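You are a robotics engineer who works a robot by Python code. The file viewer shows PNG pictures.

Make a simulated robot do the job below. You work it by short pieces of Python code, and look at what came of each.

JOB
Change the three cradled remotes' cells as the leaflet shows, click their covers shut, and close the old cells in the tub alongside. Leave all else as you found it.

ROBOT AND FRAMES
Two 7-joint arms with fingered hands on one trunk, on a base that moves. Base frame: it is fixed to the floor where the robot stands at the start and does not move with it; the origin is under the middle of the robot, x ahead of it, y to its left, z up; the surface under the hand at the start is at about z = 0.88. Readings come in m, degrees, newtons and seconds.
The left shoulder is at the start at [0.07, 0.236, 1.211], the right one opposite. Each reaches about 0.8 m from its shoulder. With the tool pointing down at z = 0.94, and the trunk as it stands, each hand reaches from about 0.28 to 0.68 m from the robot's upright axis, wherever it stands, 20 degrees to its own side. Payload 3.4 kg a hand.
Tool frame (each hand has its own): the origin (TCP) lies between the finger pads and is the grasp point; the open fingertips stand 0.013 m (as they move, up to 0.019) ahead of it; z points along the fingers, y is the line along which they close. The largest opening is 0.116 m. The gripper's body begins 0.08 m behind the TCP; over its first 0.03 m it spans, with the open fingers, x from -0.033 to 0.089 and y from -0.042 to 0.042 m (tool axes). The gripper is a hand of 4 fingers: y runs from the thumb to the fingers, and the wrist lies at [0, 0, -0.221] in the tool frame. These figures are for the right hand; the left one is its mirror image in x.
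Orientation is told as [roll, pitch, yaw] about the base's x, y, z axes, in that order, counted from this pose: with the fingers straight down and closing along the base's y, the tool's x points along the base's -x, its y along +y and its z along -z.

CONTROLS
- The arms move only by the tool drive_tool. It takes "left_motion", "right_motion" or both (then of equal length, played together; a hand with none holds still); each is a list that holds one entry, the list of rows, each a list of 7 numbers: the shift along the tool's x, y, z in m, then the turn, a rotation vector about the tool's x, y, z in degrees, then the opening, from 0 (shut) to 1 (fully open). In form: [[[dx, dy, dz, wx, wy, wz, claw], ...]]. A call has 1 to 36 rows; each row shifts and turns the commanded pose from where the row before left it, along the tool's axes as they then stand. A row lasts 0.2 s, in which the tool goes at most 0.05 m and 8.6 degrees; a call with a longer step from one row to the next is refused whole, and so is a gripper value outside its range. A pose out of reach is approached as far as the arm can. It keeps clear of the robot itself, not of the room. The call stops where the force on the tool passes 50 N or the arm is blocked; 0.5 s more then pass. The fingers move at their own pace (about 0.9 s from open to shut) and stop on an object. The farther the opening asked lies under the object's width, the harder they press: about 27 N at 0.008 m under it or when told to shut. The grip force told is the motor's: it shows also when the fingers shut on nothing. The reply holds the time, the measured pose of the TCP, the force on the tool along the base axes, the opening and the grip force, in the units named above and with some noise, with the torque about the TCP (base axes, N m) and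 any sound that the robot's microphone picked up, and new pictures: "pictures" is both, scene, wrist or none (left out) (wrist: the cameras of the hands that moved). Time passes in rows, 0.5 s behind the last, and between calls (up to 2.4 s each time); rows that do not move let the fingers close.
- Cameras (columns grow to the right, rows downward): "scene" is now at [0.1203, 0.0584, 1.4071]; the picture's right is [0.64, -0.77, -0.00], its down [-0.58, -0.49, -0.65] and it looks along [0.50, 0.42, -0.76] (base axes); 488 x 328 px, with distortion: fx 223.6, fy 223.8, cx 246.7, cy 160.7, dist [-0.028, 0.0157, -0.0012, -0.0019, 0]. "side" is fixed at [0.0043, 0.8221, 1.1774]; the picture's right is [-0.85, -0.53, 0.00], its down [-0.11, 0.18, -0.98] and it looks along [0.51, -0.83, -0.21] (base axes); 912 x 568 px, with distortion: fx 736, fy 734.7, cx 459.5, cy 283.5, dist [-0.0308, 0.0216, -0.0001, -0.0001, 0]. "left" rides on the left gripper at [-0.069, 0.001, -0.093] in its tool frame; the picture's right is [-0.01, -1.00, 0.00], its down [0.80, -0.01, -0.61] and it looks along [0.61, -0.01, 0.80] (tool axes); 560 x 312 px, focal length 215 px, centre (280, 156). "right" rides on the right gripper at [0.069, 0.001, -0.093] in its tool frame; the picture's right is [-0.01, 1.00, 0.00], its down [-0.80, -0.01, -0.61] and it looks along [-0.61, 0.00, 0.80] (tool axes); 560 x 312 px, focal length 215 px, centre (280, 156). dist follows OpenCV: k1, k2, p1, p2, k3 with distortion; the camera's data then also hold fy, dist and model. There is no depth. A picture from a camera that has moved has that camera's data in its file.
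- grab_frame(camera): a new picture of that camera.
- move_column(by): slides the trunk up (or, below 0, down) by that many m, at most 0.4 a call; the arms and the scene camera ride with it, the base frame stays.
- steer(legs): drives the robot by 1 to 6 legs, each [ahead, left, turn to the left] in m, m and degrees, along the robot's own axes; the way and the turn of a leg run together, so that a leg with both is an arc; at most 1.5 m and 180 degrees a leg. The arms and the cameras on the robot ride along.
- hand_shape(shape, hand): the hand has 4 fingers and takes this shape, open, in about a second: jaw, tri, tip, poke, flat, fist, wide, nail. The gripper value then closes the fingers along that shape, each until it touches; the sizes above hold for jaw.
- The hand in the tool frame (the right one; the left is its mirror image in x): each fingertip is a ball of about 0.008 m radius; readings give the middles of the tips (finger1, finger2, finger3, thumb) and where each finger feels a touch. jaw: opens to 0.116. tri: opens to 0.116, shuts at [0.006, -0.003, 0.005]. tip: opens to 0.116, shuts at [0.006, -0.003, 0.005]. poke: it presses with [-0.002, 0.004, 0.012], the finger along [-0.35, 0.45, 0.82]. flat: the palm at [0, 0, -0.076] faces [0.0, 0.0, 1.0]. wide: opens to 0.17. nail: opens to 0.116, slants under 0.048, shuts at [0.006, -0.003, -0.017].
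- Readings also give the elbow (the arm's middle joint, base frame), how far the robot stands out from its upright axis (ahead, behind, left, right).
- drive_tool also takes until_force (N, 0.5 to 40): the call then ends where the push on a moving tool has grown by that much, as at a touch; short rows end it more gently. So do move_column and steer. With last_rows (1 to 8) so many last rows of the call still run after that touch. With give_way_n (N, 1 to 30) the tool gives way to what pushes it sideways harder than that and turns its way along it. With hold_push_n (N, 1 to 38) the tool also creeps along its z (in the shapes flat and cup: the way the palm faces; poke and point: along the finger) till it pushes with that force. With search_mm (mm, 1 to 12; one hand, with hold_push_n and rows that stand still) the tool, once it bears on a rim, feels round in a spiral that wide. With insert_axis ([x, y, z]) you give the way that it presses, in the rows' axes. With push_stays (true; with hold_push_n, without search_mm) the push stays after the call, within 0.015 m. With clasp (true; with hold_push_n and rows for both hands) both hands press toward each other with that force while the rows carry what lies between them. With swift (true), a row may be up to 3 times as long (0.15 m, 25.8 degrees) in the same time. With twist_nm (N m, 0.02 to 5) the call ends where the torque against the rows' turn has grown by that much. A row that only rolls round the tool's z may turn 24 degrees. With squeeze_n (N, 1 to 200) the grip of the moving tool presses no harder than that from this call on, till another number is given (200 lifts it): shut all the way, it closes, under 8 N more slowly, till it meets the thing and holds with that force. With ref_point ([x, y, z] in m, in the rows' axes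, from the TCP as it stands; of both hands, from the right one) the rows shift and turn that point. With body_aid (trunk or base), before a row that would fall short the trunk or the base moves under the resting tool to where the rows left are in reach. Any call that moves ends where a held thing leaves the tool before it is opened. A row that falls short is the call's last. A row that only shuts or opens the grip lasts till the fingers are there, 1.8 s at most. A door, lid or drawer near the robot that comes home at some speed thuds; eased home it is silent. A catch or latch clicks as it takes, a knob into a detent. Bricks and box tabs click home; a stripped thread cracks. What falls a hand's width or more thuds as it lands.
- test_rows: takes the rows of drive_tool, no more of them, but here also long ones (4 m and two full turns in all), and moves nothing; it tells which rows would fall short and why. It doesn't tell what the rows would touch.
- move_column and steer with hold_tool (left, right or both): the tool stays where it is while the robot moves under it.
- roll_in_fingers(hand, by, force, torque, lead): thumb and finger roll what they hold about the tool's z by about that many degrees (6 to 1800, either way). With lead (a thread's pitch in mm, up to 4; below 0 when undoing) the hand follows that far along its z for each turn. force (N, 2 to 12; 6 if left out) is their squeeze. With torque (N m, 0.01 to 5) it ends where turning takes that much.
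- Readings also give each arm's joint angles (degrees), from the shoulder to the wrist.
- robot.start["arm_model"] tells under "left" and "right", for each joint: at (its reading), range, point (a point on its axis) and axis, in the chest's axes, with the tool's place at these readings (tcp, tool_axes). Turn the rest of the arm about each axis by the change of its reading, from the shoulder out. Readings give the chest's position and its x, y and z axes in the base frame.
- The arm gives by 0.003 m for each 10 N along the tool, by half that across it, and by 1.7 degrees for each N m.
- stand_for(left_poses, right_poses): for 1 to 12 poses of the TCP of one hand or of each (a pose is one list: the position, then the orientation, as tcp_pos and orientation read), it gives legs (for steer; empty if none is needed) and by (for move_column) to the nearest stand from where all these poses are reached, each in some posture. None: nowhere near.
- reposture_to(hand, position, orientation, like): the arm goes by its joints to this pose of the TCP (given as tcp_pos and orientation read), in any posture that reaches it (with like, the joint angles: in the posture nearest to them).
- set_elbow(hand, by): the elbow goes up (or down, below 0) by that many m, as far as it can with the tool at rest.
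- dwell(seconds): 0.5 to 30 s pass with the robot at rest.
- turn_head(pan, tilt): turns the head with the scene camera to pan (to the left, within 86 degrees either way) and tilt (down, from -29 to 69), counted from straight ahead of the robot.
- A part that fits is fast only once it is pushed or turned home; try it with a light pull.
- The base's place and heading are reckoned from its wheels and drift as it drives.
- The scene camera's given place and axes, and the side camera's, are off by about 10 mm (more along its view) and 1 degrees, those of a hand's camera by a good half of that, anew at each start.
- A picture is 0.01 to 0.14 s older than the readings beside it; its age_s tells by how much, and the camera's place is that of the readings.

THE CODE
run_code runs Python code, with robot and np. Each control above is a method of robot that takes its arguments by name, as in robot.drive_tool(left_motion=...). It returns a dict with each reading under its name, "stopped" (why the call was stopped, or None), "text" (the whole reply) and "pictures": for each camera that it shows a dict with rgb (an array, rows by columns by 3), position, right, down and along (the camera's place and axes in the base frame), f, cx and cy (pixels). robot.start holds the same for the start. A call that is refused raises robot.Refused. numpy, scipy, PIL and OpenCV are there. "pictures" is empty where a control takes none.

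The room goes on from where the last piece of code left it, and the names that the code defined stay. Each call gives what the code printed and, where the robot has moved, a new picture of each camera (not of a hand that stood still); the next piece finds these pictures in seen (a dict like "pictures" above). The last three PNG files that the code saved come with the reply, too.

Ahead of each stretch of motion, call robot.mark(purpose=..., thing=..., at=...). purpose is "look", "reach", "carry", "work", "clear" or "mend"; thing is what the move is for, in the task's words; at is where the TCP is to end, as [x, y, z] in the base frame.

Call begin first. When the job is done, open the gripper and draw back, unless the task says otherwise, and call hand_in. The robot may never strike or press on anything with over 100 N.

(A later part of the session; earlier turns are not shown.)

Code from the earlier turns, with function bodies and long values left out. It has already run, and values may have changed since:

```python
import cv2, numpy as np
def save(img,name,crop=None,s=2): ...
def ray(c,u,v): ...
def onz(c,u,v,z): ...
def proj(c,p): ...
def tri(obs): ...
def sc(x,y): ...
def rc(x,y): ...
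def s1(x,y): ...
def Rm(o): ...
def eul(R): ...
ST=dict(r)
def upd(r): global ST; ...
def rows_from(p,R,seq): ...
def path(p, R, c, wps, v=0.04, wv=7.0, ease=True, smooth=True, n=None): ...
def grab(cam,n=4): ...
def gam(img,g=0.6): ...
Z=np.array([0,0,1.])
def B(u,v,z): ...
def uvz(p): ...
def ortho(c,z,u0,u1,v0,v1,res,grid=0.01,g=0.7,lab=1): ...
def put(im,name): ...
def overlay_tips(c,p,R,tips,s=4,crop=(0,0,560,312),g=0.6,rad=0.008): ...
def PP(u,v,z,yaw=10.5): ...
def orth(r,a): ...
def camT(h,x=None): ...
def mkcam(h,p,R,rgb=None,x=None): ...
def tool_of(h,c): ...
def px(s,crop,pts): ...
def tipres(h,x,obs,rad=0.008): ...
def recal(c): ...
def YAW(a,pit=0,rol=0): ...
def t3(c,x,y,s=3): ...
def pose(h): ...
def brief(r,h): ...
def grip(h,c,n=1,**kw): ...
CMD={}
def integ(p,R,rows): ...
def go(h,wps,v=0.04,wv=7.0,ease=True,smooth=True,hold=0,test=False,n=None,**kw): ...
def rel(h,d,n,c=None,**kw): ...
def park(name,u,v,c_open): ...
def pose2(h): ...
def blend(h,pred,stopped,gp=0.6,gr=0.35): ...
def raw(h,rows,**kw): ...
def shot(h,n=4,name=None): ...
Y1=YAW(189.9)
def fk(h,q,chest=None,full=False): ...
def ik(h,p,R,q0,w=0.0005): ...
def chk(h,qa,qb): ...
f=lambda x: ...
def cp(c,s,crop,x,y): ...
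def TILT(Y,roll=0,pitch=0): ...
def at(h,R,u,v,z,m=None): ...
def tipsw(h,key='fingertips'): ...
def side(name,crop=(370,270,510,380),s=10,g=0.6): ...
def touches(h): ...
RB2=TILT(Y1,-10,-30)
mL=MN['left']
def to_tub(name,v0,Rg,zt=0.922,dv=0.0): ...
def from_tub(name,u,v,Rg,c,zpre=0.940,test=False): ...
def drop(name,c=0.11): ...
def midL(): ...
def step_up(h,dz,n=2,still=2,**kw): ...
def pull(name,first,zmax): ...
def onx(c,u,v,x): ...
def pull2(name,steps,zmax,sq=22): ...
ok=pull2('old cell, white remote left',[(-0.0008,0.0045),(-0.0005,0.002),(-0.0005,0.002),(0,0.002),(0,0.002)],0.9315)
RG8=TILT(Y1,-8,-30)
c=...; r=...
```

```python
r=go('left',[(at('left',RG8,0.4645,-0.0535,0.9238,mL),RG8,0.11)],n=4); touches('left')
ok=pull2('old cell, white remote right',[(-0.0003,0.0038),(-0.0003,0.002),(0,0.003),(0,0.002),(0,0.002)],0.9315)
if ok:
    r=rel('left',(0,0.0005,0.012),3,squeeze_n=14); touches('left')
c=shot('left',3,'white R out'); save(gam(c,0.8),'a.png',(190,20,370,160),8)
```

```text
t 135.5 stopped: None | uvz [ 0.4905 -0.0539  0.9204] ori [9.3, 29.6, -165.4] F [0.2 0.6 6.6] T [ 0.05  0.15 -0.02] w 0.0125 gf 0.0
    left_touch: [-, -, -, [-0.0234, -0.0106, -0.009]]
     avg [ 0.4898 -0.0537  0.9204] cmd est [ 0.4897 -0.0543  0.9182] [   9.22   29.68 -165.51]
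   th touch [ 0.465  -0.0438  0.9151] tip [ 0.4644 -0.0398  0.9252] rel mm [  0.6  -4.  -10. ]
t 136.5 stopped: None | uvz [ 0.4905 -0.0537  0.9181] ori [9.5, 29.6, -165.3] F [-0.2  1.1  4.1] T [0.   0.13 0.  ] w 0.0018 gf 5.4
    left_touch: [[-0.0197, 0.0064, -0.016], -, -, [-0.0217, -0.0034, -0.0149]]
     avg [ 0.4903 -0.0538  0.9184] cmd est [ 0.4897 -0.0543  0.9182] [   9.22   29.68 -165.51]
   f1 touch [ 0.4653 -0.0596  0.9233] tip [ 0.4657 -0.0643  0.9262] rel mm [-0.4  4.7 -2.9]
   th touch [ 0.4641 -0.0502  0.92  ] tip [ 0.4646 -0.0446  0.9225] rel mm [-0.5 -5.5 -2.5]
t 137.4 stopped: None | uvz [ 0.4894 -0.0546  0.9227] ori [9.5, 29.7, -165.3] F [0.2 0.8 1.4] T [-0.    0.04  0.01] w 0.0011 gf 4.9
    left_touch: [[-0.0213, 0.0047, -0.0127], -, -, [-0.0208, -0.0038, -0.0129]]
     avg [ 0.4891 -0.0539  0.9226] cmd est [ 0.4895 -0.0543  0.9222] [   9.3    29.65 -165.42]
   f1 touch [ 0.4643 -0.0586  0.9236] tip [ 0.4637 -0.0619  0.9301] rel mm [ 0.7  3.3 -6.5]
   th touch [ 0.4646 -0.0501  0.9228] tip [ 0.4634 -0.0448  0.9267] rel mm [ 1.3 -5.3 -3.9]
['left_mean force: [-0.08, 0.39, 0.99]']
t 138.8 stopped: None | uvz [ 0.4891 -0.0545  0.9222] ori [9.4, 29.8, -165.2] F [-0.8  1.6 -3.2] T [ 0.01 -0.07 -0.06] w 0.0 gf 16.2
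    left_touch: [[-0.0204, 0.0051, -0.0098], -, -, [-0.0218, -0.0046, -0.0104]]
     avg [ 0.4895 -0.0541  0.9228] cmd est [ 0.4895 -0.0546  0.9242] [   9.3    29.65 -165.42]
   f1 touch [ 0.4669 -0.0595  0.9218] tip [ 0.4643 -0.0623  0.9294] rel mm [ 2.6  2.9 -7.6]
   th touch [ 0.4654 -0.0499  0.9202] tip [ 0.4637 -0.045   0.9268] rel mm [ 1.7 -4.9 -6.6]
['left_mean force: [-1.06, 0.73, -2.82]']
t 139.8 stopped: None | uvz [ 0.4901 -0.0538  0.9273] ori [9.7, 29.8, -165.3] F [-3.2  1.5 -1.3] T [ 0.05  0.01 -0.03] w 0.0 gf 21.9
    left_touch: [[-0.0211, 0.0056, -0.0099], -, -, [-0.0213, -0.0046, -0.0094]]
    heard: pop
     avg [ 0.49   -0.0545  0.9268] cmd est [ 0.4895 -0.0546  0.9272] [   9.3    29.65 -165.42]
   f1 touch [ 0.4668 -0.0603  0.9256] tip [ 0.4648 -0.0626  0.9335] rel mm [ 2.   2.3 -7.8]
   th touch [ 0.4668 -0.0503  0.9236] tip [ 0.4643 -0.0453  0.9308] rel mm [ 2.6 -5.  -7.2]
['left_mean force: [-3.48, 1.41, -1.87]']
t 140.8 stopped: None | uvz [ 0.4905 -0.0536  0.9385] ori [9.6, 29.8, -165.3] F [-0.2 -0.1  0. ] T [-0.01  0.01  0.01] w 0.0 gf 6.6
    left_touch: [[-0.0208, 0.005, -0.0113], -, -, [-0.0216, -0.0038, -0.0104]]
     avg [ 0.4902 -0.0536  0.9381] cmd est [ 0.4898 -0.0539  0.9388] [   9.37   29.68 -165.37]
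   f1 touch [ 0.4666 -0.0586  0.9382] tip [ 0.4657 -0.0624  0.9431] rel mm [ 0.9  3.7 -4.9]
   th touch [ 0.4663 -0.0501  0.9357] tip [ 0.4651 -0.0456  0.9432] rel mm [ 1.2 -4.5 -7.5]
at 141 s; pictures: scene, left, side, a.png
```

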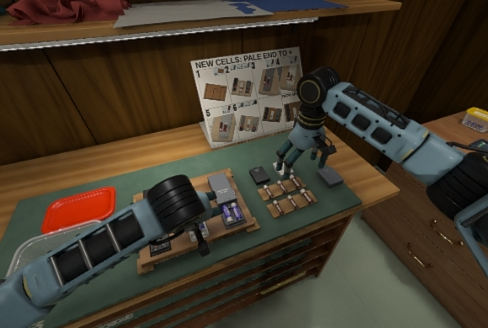

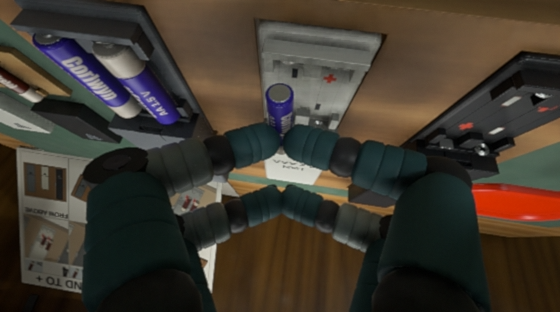

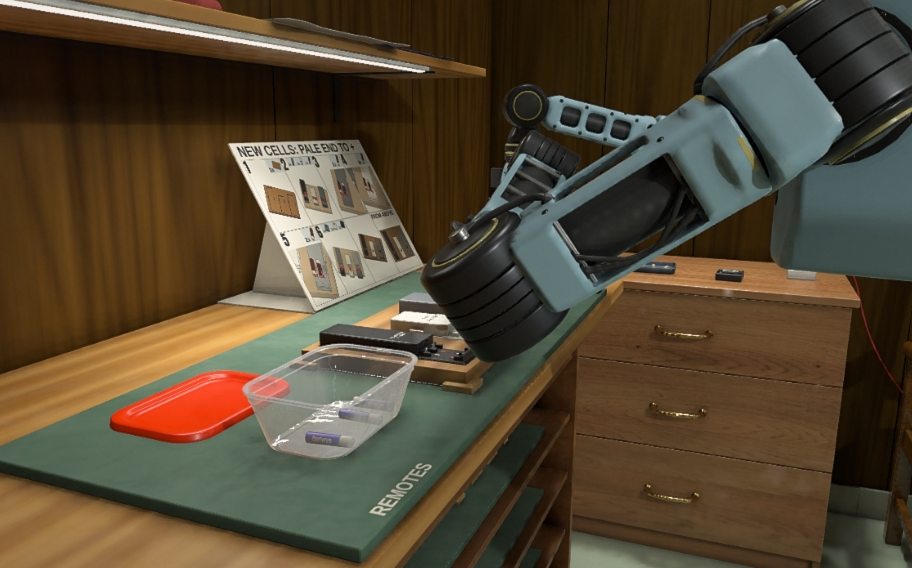

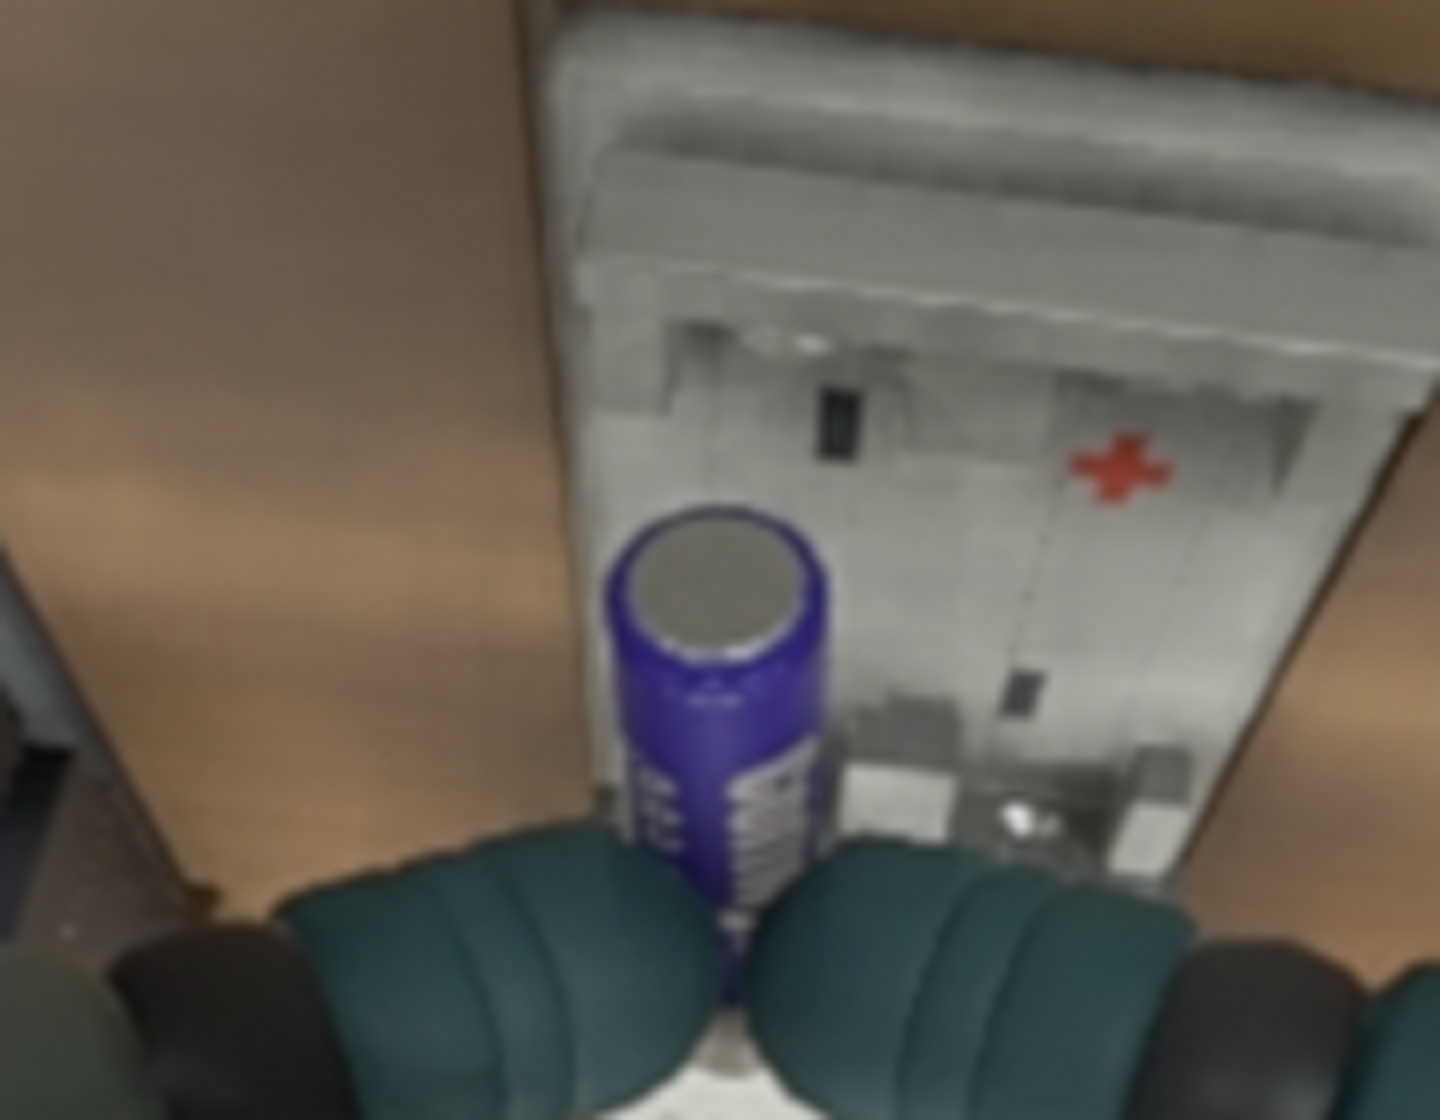

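```python
r=to_tub('old cell, white remote right',-0.0545,RG8,zt=0.928,dv=0.0)
RG12=TILT(Y1,-12,-34)
if not r['stopped']:
    drop('old cell, white remote right')
    c=shot('left',3,'in tub'); save(gam(c,0.8),'a.png',None,2)
    t=from_tub('',0.466,-0.121,RG12,0.11,zpre=0.925,test=True)
    if 'every row' in t['text']:
        r=from_tub('old cell, grey remote left',0.466,-0.1205,RG12,0.11,zpre=0.945)
        print(tipsw('left'),ST['left_joint angles'],uvz(ST['left_elbow']))
        c=shot('left',4,'over grey L')
        put(ortho(c,0.9228,0.425,0.515,-0.18,-0.03,0.0001,grid=0.005,lab=2,g=0.7),'b.png')
```

```text
t 144.5 stopped: None | uvz [0.5142 0.2337 0.9137] ori [0.0, 8.3, -170.1] F [0.2 0.2 0. ] T [ 0.04 -0.03  0.  ] w 0.0 gf 6.5
    left_touch: [[-0.0227, 0.0049, -0.0087], -, -, [-0.0228, -0.0041, -0.0098]]
     avg [0.5136 0.2348 0.9136] cmd est [0.5129 0.2345 0.9135] [  -0.02    8.07 -170.1 ]
   f1 touch [0.4899 0.2299 0.919 ] tip [0.4924 0.2265 0.9286] rel mm [-2.6  3.4 -9.6]
   th touch [0.4896 0.2389 0.9201] tip [0.4926 0.242  0.9288] rel mm [-3.  -3.1 -8.7]
t 145.7 stopped: None | uvz [0.514  0.2334 0.914 ] ori [0.0, 8.3, -170.1] F [ 0.3 -0.2 -0.4] T [ 0.    0.   -0.05] w 0.0128 gf 0.1
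     avg [0.5133 0.2345 0.9139] cmd est [0.513  0.2345 0.9136] [  -0.02    8.08 -170.1 ]
15 rows every row is in reach
left fingertips at the last pose, as now bent (base frame): [[0.482, -0.054, 0.927], [0.512, -0.044, 0.948], [0.507, -0.017, 0.943], [0.476, -0.027, 0.922]]
t 149.7 stopped: None | uvz [ 0.492  -0.1223  0.9411] ori [14.3, 33.0, -162.3] F [-1.1 -0.5 -0.1] T [-0.01 -0.01 -0.02] w 0.0129 gf 0.1
     avg [ 0.4912 -0.1221  0.9406] cmd est [ 0.4913 -0.1219  0.9408] [  14.34   33.09 -162.18]
[[ 0.4657 -0.1347  0.9469]
 [ 0.4984 -0.131   0.9671]
 [ 0.4971 -0.1033  0.962 ]
 [ 0.4654 -0.1076  0.9413]] [48.5, 10.4, -65.8, 102.8, -162.2, 94.5, 172.6] [0.3245 0.2073 1.0317]
at 150 s; pictures: scene, left, side, a.png, b.png
```

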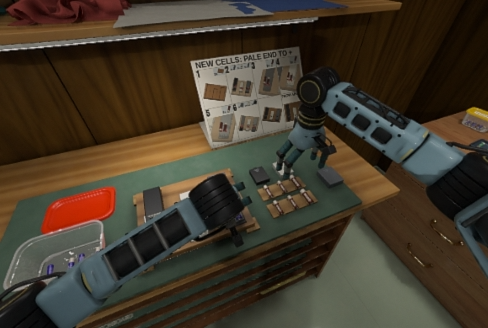

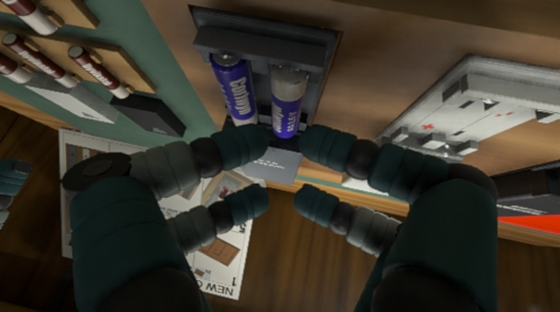

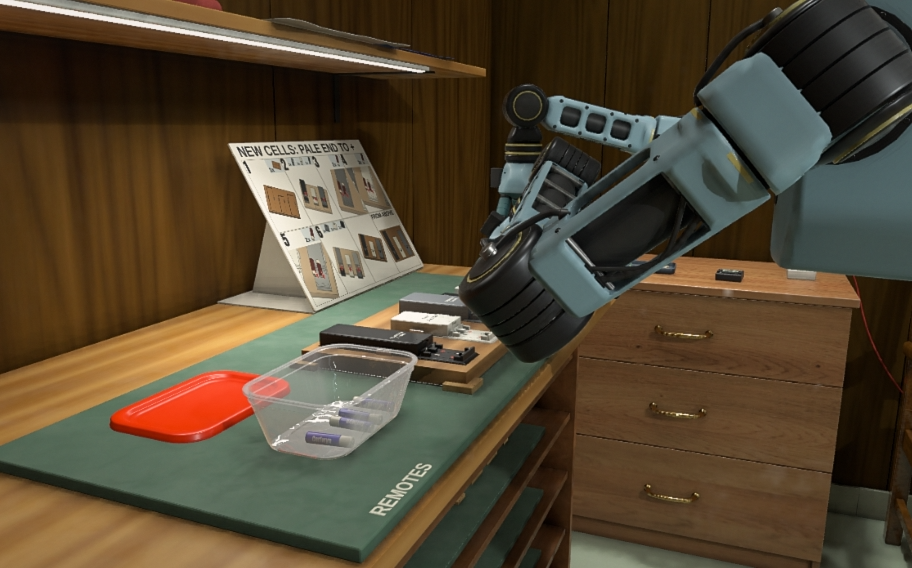

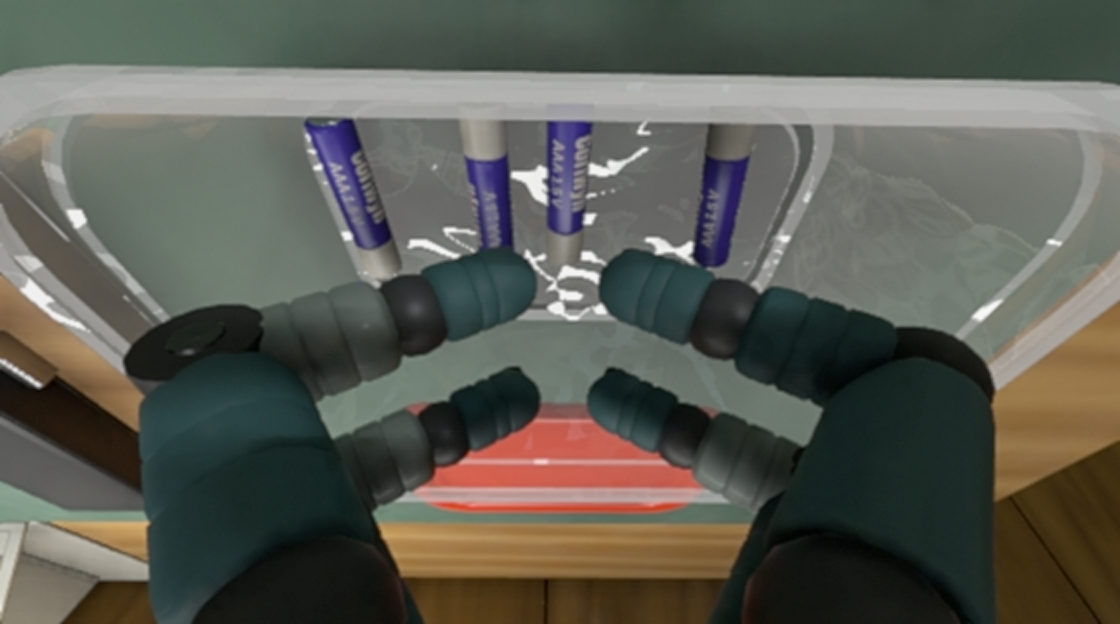

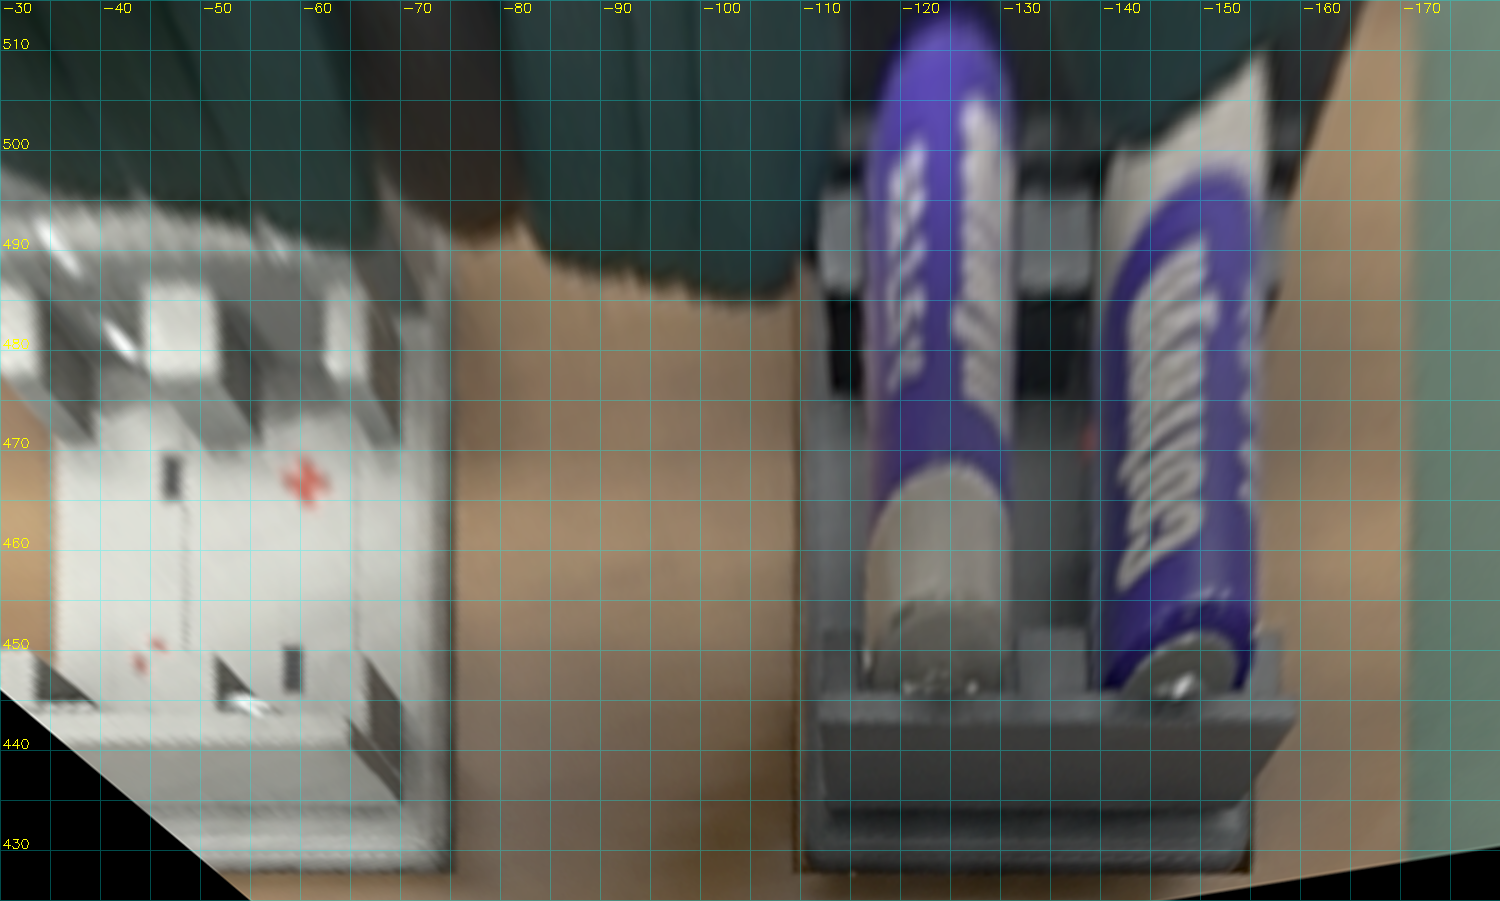

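```python
r=go('left',[(at('left',RG12,0.4665,-0.1222,0.9252,mL),RG12,0.11)],n=4,hold=1); touches('left')
print(tipsw('left'))
if np.linalg.norm(r['left_force'])<16:
    ok=pull2('old cell, grey remote left',[(-0.0012,0.0045),(-0.0007,0.002),(-0.0005,0.002),(0,0.002),(0,0.002),(0,0.002)],0.9345)
    if ok:
        r=rel('left',(0,0.001,0.014),3,squeeze_n=14); touches('left')
c=shot('left',3,'grey L out'); save(gam(c,0.6),'a.png',(190,20,370,160),8)
```

```text
t 151.1 stopped: None | uvz [ 0.4907 -0.1237  0.9237] ori [14.5, 32.9, -162.2] F [-0.1  1.2  3.2] T [-0.07  0.12  0.  ] w 0.013 gf 0.1
    left_touch: [[-0.0216, 0.016, -0.0148], -, -, -]
     avg [ 0.4911 -0.1228  0.9235] cmd est [ 0.492  -0.123   0.9214] [  14.38   33.16 -162.12]
   f1 touch [ 0.4649 -0.1383  0.9271] tip [ 0.4648 -0.134   0.9319] rel mm [ 0.1 -4.3 -4.8]
[[ 0.4648 -0.134   0.9319]
 [ 0.4983 -0.1316  0.95  ]
 [ 0.4971 -0.1039  0.9447]
 [ 0.4653 -0.1083  0.9241]]
t 152.4 stopped: None | uvz [ 0.4918 -0.1222  0.9213] ori [14.4, 32.9, -162.2] F [1.6 0.8 2.5] T [0.03 0.13 0.  ] w 0.0037 gf 22.3
    left_touch: [[-0.0199, 0.008, -0.0158], -, -, [-0.0194, -0.0052, -0.0164]]
     avg [ 0.4924 -0.1222  0.9219] cmd est [ 0.492  -0.123   0.9214] [  14.38   33.16 -162.12]
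   f1 touch [ 0.4671 -0.1296  0.9256] tip [ 0.4657 -0.1325  0.9304] rel mm [ 1.3  2.9 -4.9]
   th touch [ 0.4671 -0.1166  0.9236] tip [ 0.4654 -0.1125  0.9248] rel mm [ 1.7 -4.  -1.2]
t 153.3 stopped: None | uvz [ 0.4922 -0.1227  0.9248] ori [14.2, 33.1, -162.4] F [ 2.2  1.4 -2.1] T [-0.   -0.07 -0.04] w 0.0032 gf 22.4
    left_touch: [[-0.0206, 0.007, -0.0136], -, -, [-0.0185, -0.0051, -0.0136]]
     avg [ 0.4921 -0.1233  0.9249] cmd est [ 0.492  -0.1242  0.9259] [  14.38   33.16 -162.12]
   f1 touch [ 0.4674 -0.1301  0.9262] tip [ 0.466  -0.1327  0.9311] rel mm [ 1.5  2.5 -4.9]
   th touch [ 0.4692 -0.1181  0.9248] tip [ 0.4663 -0.113   0.9276] rel mm [ 2.9 -5.1 -2.8]
['left_mean force: [0.95, 2.2, -2.62]']
t 154.2 stopped: None | uvz [ 0.4918 -0.1243  0.9264] ori [14.2, 33.1, -162.4] F [-0.3  2.7 -2.5] T [ 0.02 -0.01 -0.05] w 0.0027 gf 21.5
    left_touch: [[-0.0215, 0.007, -0.0116], -, -, [-0.0194, -0.0061, -0.0116]]
     avg [ 0.4913 -0.1236  0.9266] cmd est [ 0.492  -0.1249  0.9279] [  14.38   33.16 -162.12]
   f1 touch [ 0.4669 -0.1309  0.9257] tip [ 0.4644 -0.1317  0.9343] rel mm [ 2.5  0.9 -8.6]
   th touch [ 0.4687 -0.1178  0.9242] tip [ 0.4655 -0.1133  0.9292] rel mm [ 3.2 -4.5 -5.1]
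['left_mean force: [-0.45, 3.08, -2.51]']
t 155.5 stopped: None | uvz [ 0.4917 -0.1239  0.9295] ori [14.2, 33.0, -162.4] F [ 1.8  5.5 -0.1] T [ 0.02 -0.01 -0.13] w 0.0002 gf 22.5
     avg [ 0.491  -0.1237  0.9298] cmd est [ 0.492  -0.1254  0.9299] [  14.38   33.16 -162.12]
no touch
['left_mean force: [-0.03, 4.42, -1.36]']
slipped? 0.9364903690475205
at 156 s; pictures: scene, left, side, a.png
```

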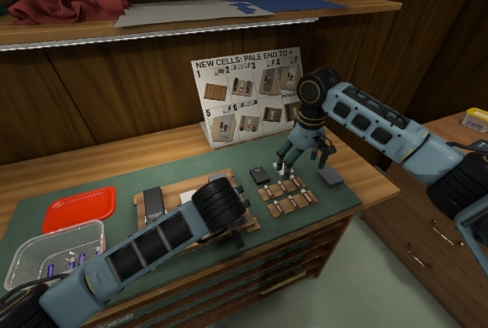

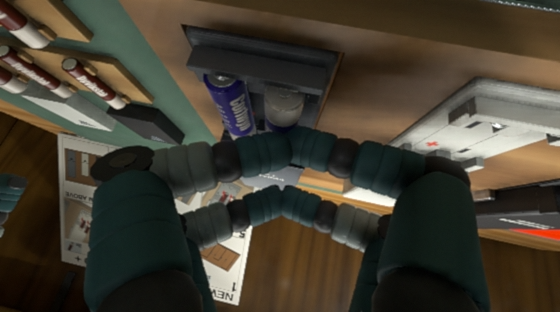

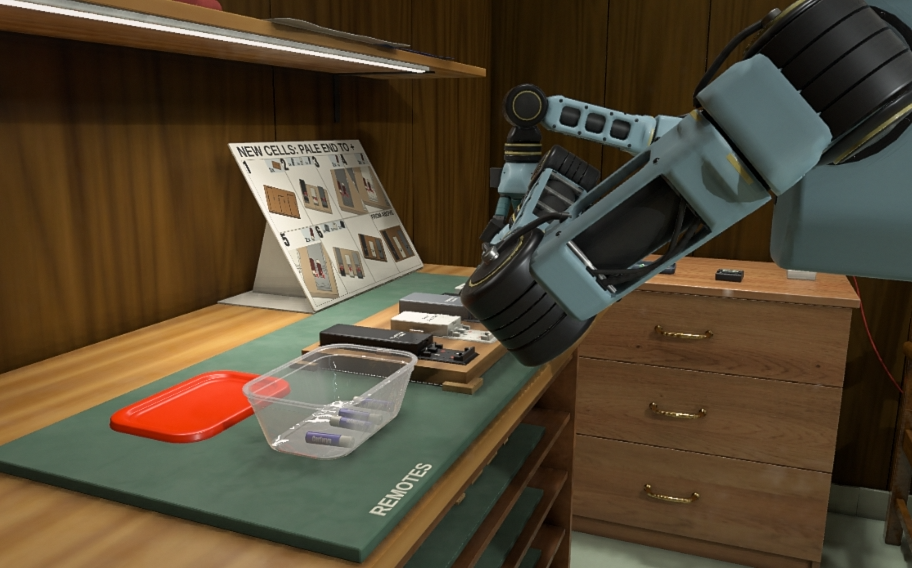

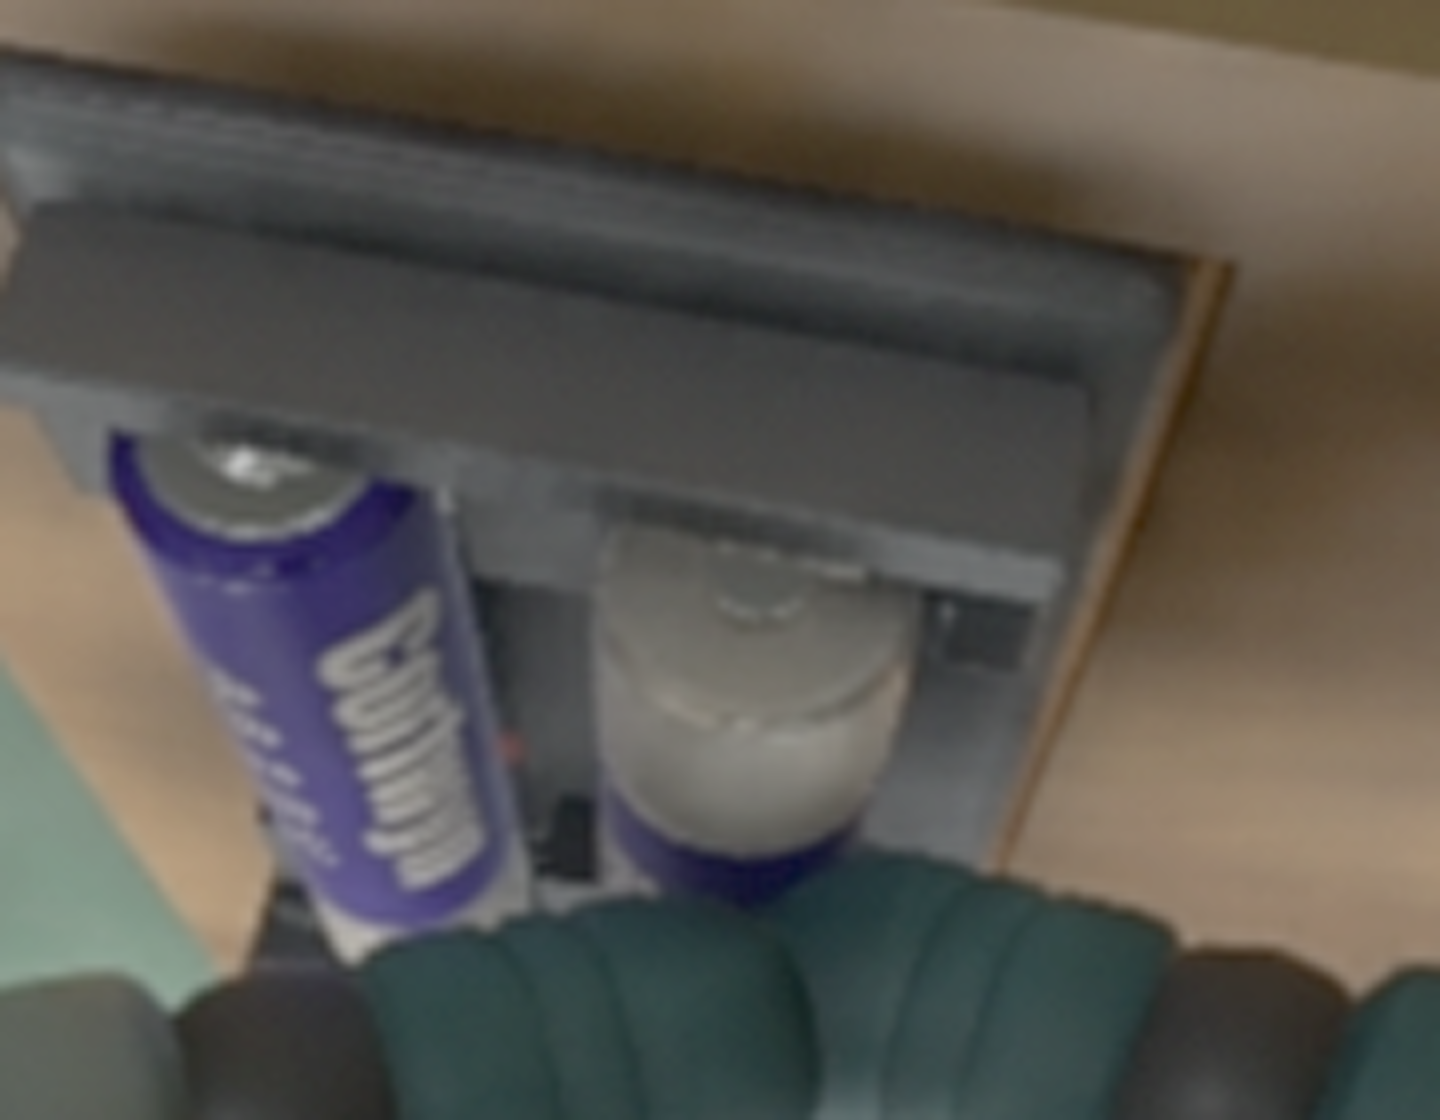

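```python
robot.mark(purpose='mend',thing='old cell, grey remote left',at=at('left',RG12,0.4665,-0.1228,0.922,mL).tolist())
r=go('left',[(at('left',RG12,0.4665,-0.1225,0.936,mL),RG12,0.105)],n=2,ease=False,hold=1)
c=shot('left',3,'grey L again'); save(gam(c,0.6),'b.png',(190,20,370,160),8)
r=go('left',[(at('left',RG12,0.4665,-0.1228,0.9215,mL),RG12,0.105)],n=4,hold=1); touches('left'); print(tipsw('left'))
robot.mark(purpose='work',thing='old cell, grey remote left',at=(CMD['left'][0]+0.025*Z).tolist())
r=grip('left',0.0,n=2,squeeze_n=200); touches('left')
p,R=CMD['left']
r=raw('left',[[*(R.T@B(0,-0.0025,0.003)),0,0,0,0],[*(R.T@B(0,-0.0005,0.003)),0,0,0,0]]+[[0,0,0,0,0,0,0]]*2); touches('left')
print([l for l in r['text'].split('\n') if 'left_mean' in l])
```

```text
t 156.5 stopped: None | uvz [ 0.4914 -0.1241  0.9338] ori [14.3, 33.0, -162.4] F [ 0.6  0.3 -1. ] T [-0.03 -0.    0.  ] w 0.0124 gf 0.1
     avg [ 0.4914 -0.1234  0.9335] cmd est [ 0.4918 -0.1233  0.9327] [  14.34   33.08 -162.2 ]
t 158.1 stopped: None | uvz [ 0.493  -0.123   0.9224] ori [14.7, 32.8, -162.1] F [ 1.4  2.8 12. ] T [-0.1   0.27 -0.07] w 0.0122 gf 0.1
    left_touch: [[-0.0215, 0.0149, -0.015], -, -, [-0.0233, -0.0104, -0.009]]
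     avg [ 0.4935 -0.1232  0.9227] cmd est [ 0.492  -0.1236  0.9177] [  14.38   33.16 -162.12]
   f1 touch [ 0.4673 -0.1376  0.9264] tip [ 0.4673 -0.1347  0.9308] rel mm [ 0.  -2.9 -4.4]
   th touch [ 0.4691 -0.1142  0.9152] tip [ 0.467 -0.109  0.924] rel mm [ 2.1 -5.2 -8.8]
[[ 0.4673 -0.1347  0.9308]
 [ 0.4995 -0.1315  0.9495]
 [ 0.4995 -0.104   0.9435]
 [ 0.467  -0.109   0.924 ]]
t 159.2 stopped: None | uvz [ 0.4945 -0.1233  0.9214] ori [14.6, 32.8, -162.1] F [0.2 2.6 8.7] T [-0.09  0.24 -0.12] w 0.0048 gf 27.7
    left_touch: [[-0.0201, 0.0107, -0.018], -, -, [-0.019, -0.0048, -0.0176]]
     avg [ 0.4942 -0.123   0.9211] cmd est [ 0.492  -0.1236  0.9177] [  14.38   33.16 -162.12]
   f1 touch [ 0.4675 -0.1327  0.9272] tip [ 0.4673 -0.1348  0.9295] rel mm [ 0.2  2.2 -2.3]
   th touch [ 0.4686 -0.1175  0.9242] tip [ 0.4678 -0.1113  0.9237] rel mm [ 0.8 -6.1  0.5]
t 160.1 stopped: None | uvz [ 0.494  -0.1237  0.9237] ori [14.1, 33.0, -162.5] F [ 0.6  5.5 -1.4] T [-0.01  0.02 -0.12] w 0.004 gf 27.1
    left_touch: [[-0.0185, 0.0075, -0.0162], -, -, [-0.019, -0.0047, -0.0161]]
     avg [ 0.4938 -0.1239  0.9231] cmd est [ 0.492  -0.1266  0.9237] [  14.38   33.16 -162.12]
   f1 touch [ 0.4694 -0.1305  0.9277] tip [ 0.4669 -0.1334  0.9308] rel mm [ 2.5  2.8 -3.1]
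   th touch [ 0.4691 -0.1187  0.9249] tip [ 0.4675 -0.1122  0.9256] rel mm [ 1.6 -6.5 -0.7]
['left_mean force: [0.16, 6.23, -1.86]']
at 160 s; pictures: scene, left, side, b.png
```

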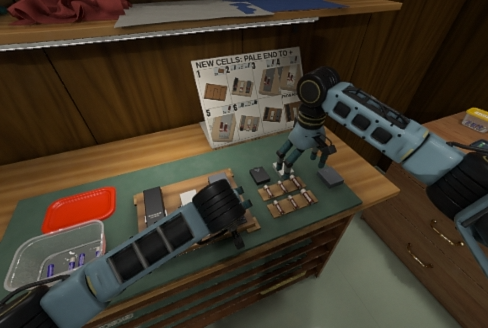

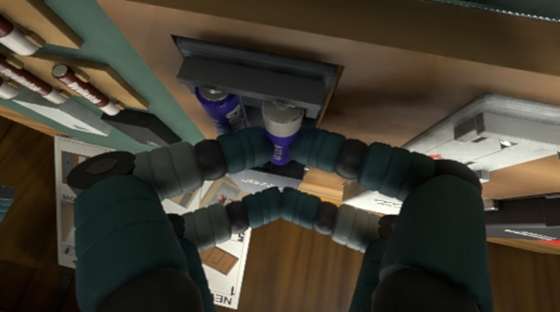

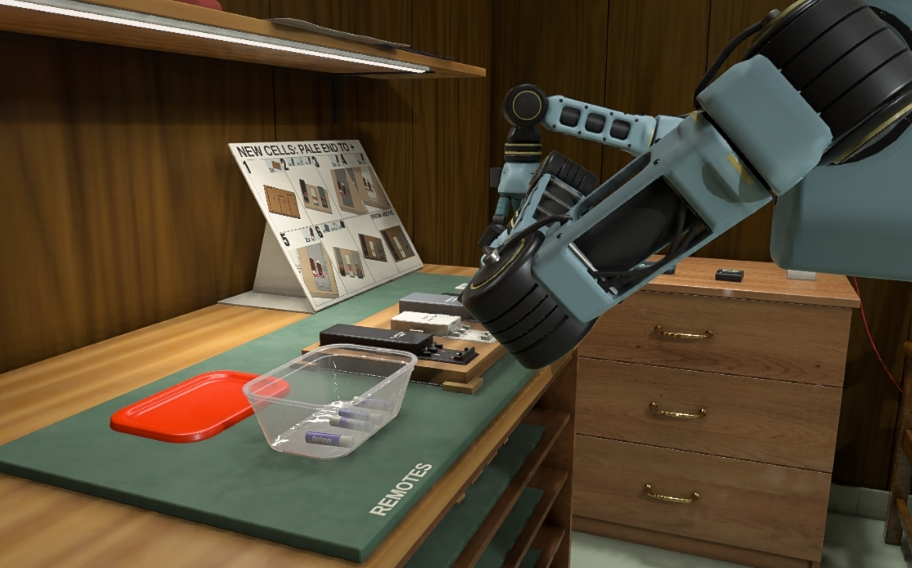

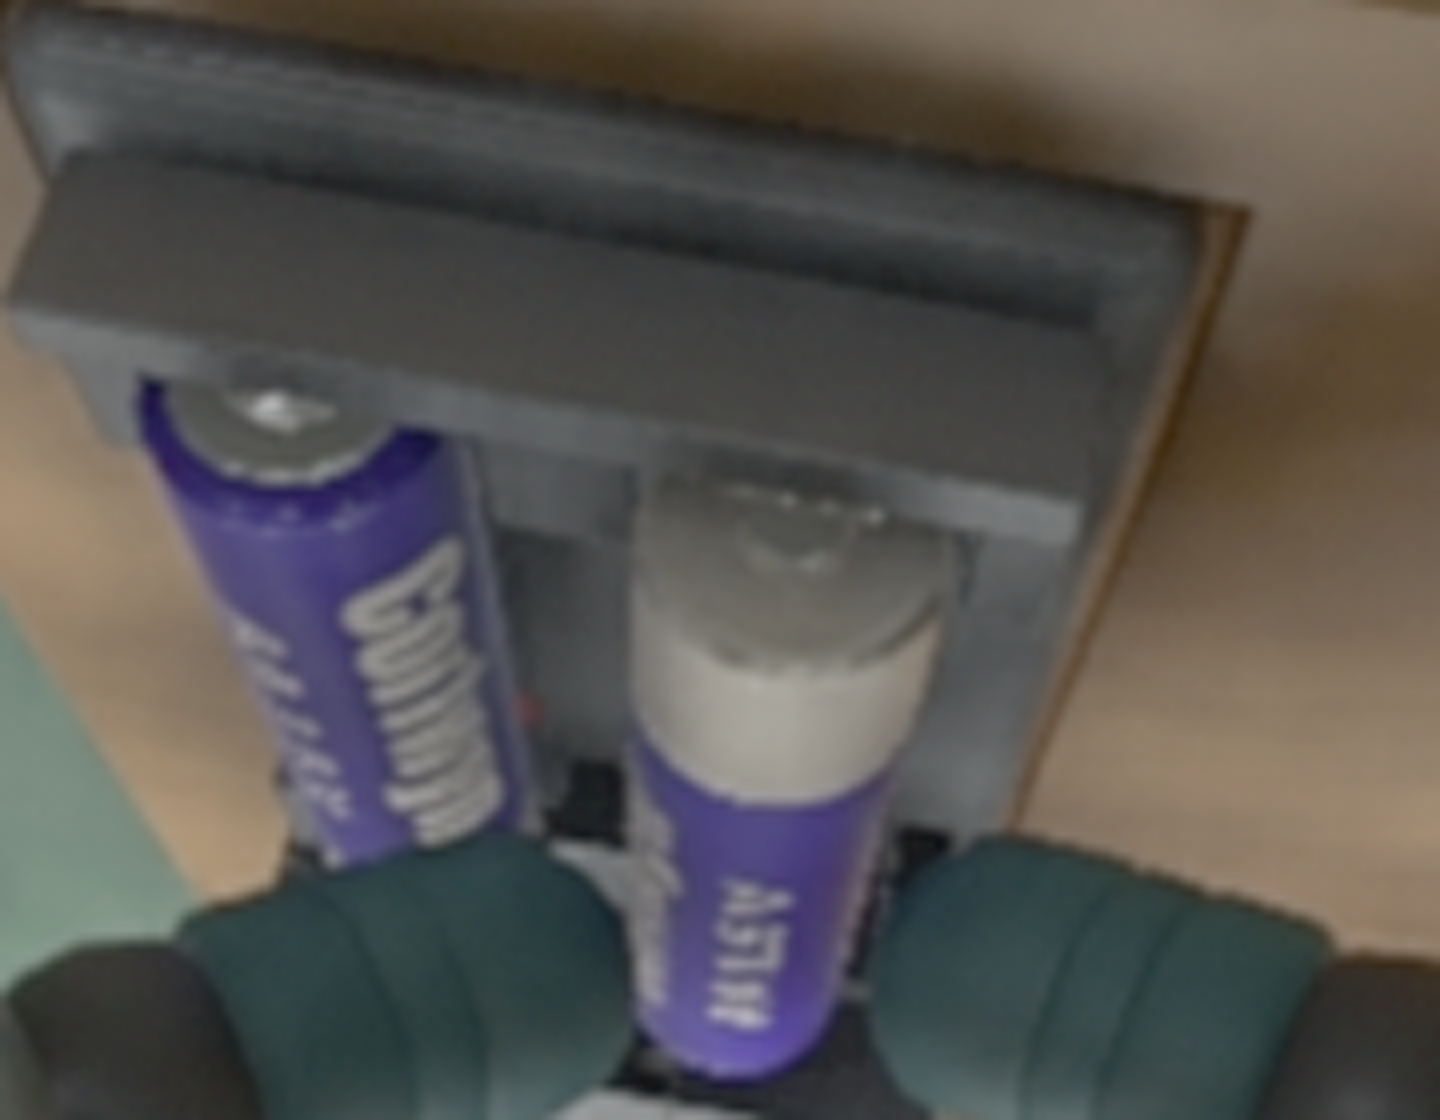

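```python
p,R=CMD['left']
r=raw('left',[[*(R.T@B(0,-0.0005,0.0065)),0,0,0,0]]+[[0,0,0,0,0,0,0]]*2); touches('left')
print([l for l in r['text'].split('\n') if 'left_mean' in l])
c=shot('left',3,'grey L out'); save(gam(c,0.6),'a.png',(190,20,370,160),8)
```

```text
t 160.9 stopped: None | uvz [ 0.4943 -0.1254  0.9289] ori [14.3, 33.7, -162.3] F [ 3.2  4.2 -0.9] T [ 0.02 -0.06 -0.09] w 0.004 gf 26.6
    left_touch: [[-0.019, 0.007, -0.0123], -, -, [-0.02, -0.0058, -0.014]]
    heard: pop
     avg [ 0.4939 -0.1248  0.9287] cmd est [ 0.492  -0.1271  0.9302] [  14.38   33.16 -162.12]
   f1 touch [ 0.4712 -0.1317  0.9295] tip [ 0.4669 -0.1343  0.9361] rel mm [ 4.3  2.6 -6.6]
   th touch [ 0.4695 -0.119   0.9277] tip [ 0.4675 -0.1131  0.9309] rel mm [ 2.  -5.9 -3.2]
['left_mean force: [1.5, 4.92, -2.08]']
at 161 s; pictures: scene, left, side, a.png
```

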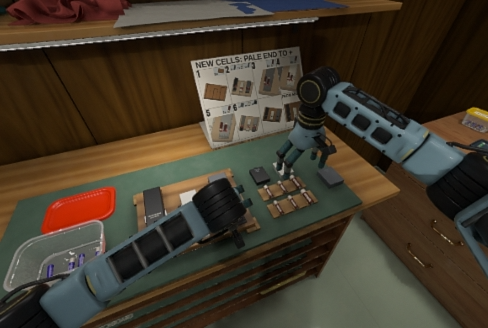

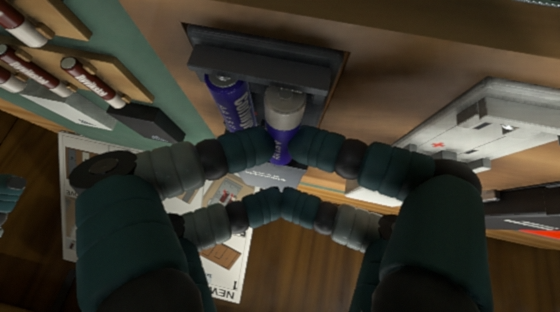

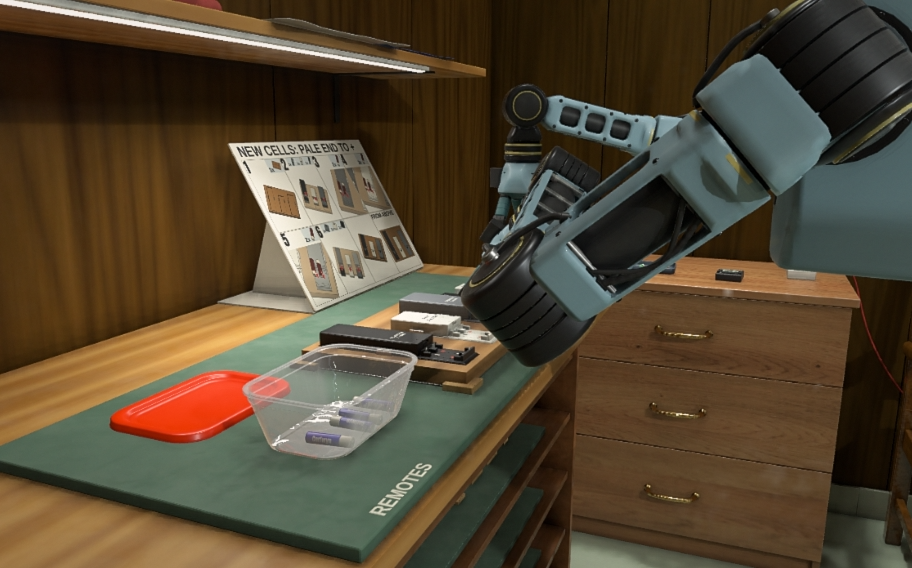

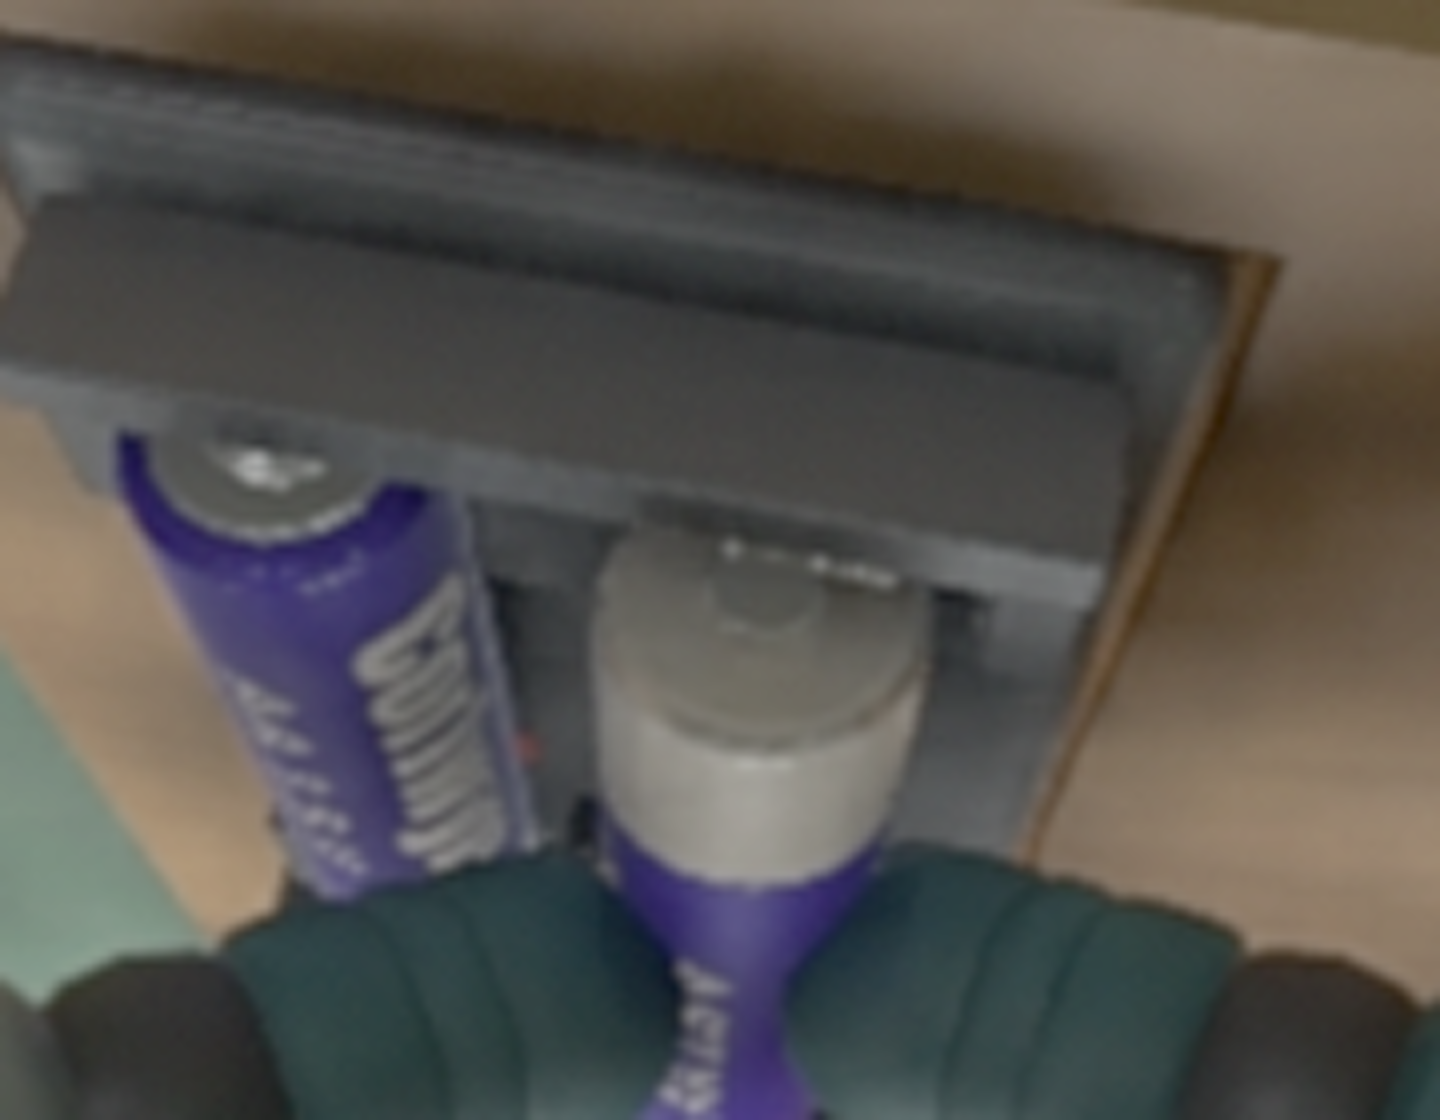

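```python
p,R=CMD['left']
r=raw('left',[[*(R.T@B(0.001,0.0025,0.001)),0,0,0,0],[*(R.T@B(0.001,0,0.003)),0,0,0,0],[*(R.T@B(0,0,0.005)),0,0,0,0],[*(R.T@B(0,0,0.007)),0,0,0,0],[*(R.T@B(0,0,0.005)),0,0,0,0]],squeeze_n=18); touches('left')
c=shot('left',3,'grey L out'); save(gam(c,0.6),'a.png',(190,20,370,160),8)
```

```text
t 162.4 stopped: None | uvz [ 0.4948 -0.1249  0.9513] ori [14.5, 33.5, -162.3] F [-0.6  0.8  0.8] T [-0.02  0.03  0.01] w 0.0024 gf 7.9
    left_touch: [[-0.0223, 0.0084, -0.0116], -, -, [-0.0217, -0.004, -0.0112]]
     avg [ 0.4944 -0.1243  0.9512] cmd est [ 0.4942 -0.1245  0.9512] [  14.41   33.27 -162.18]
   f1 touch [ 0.4694 -0.133   0.95  ] tip [ 0.4676 -0.1336  0.9584] rel mm [ 1.9  0.7 -8.4]
   th touch [ 0.4702 -0.1209  0.9474] tip [ 0.4684 -0.1159  0.954 ] rel mm [ 1.8 -5.  -6.6]
at 162 s; pictures: scene, left, side, a.png
```

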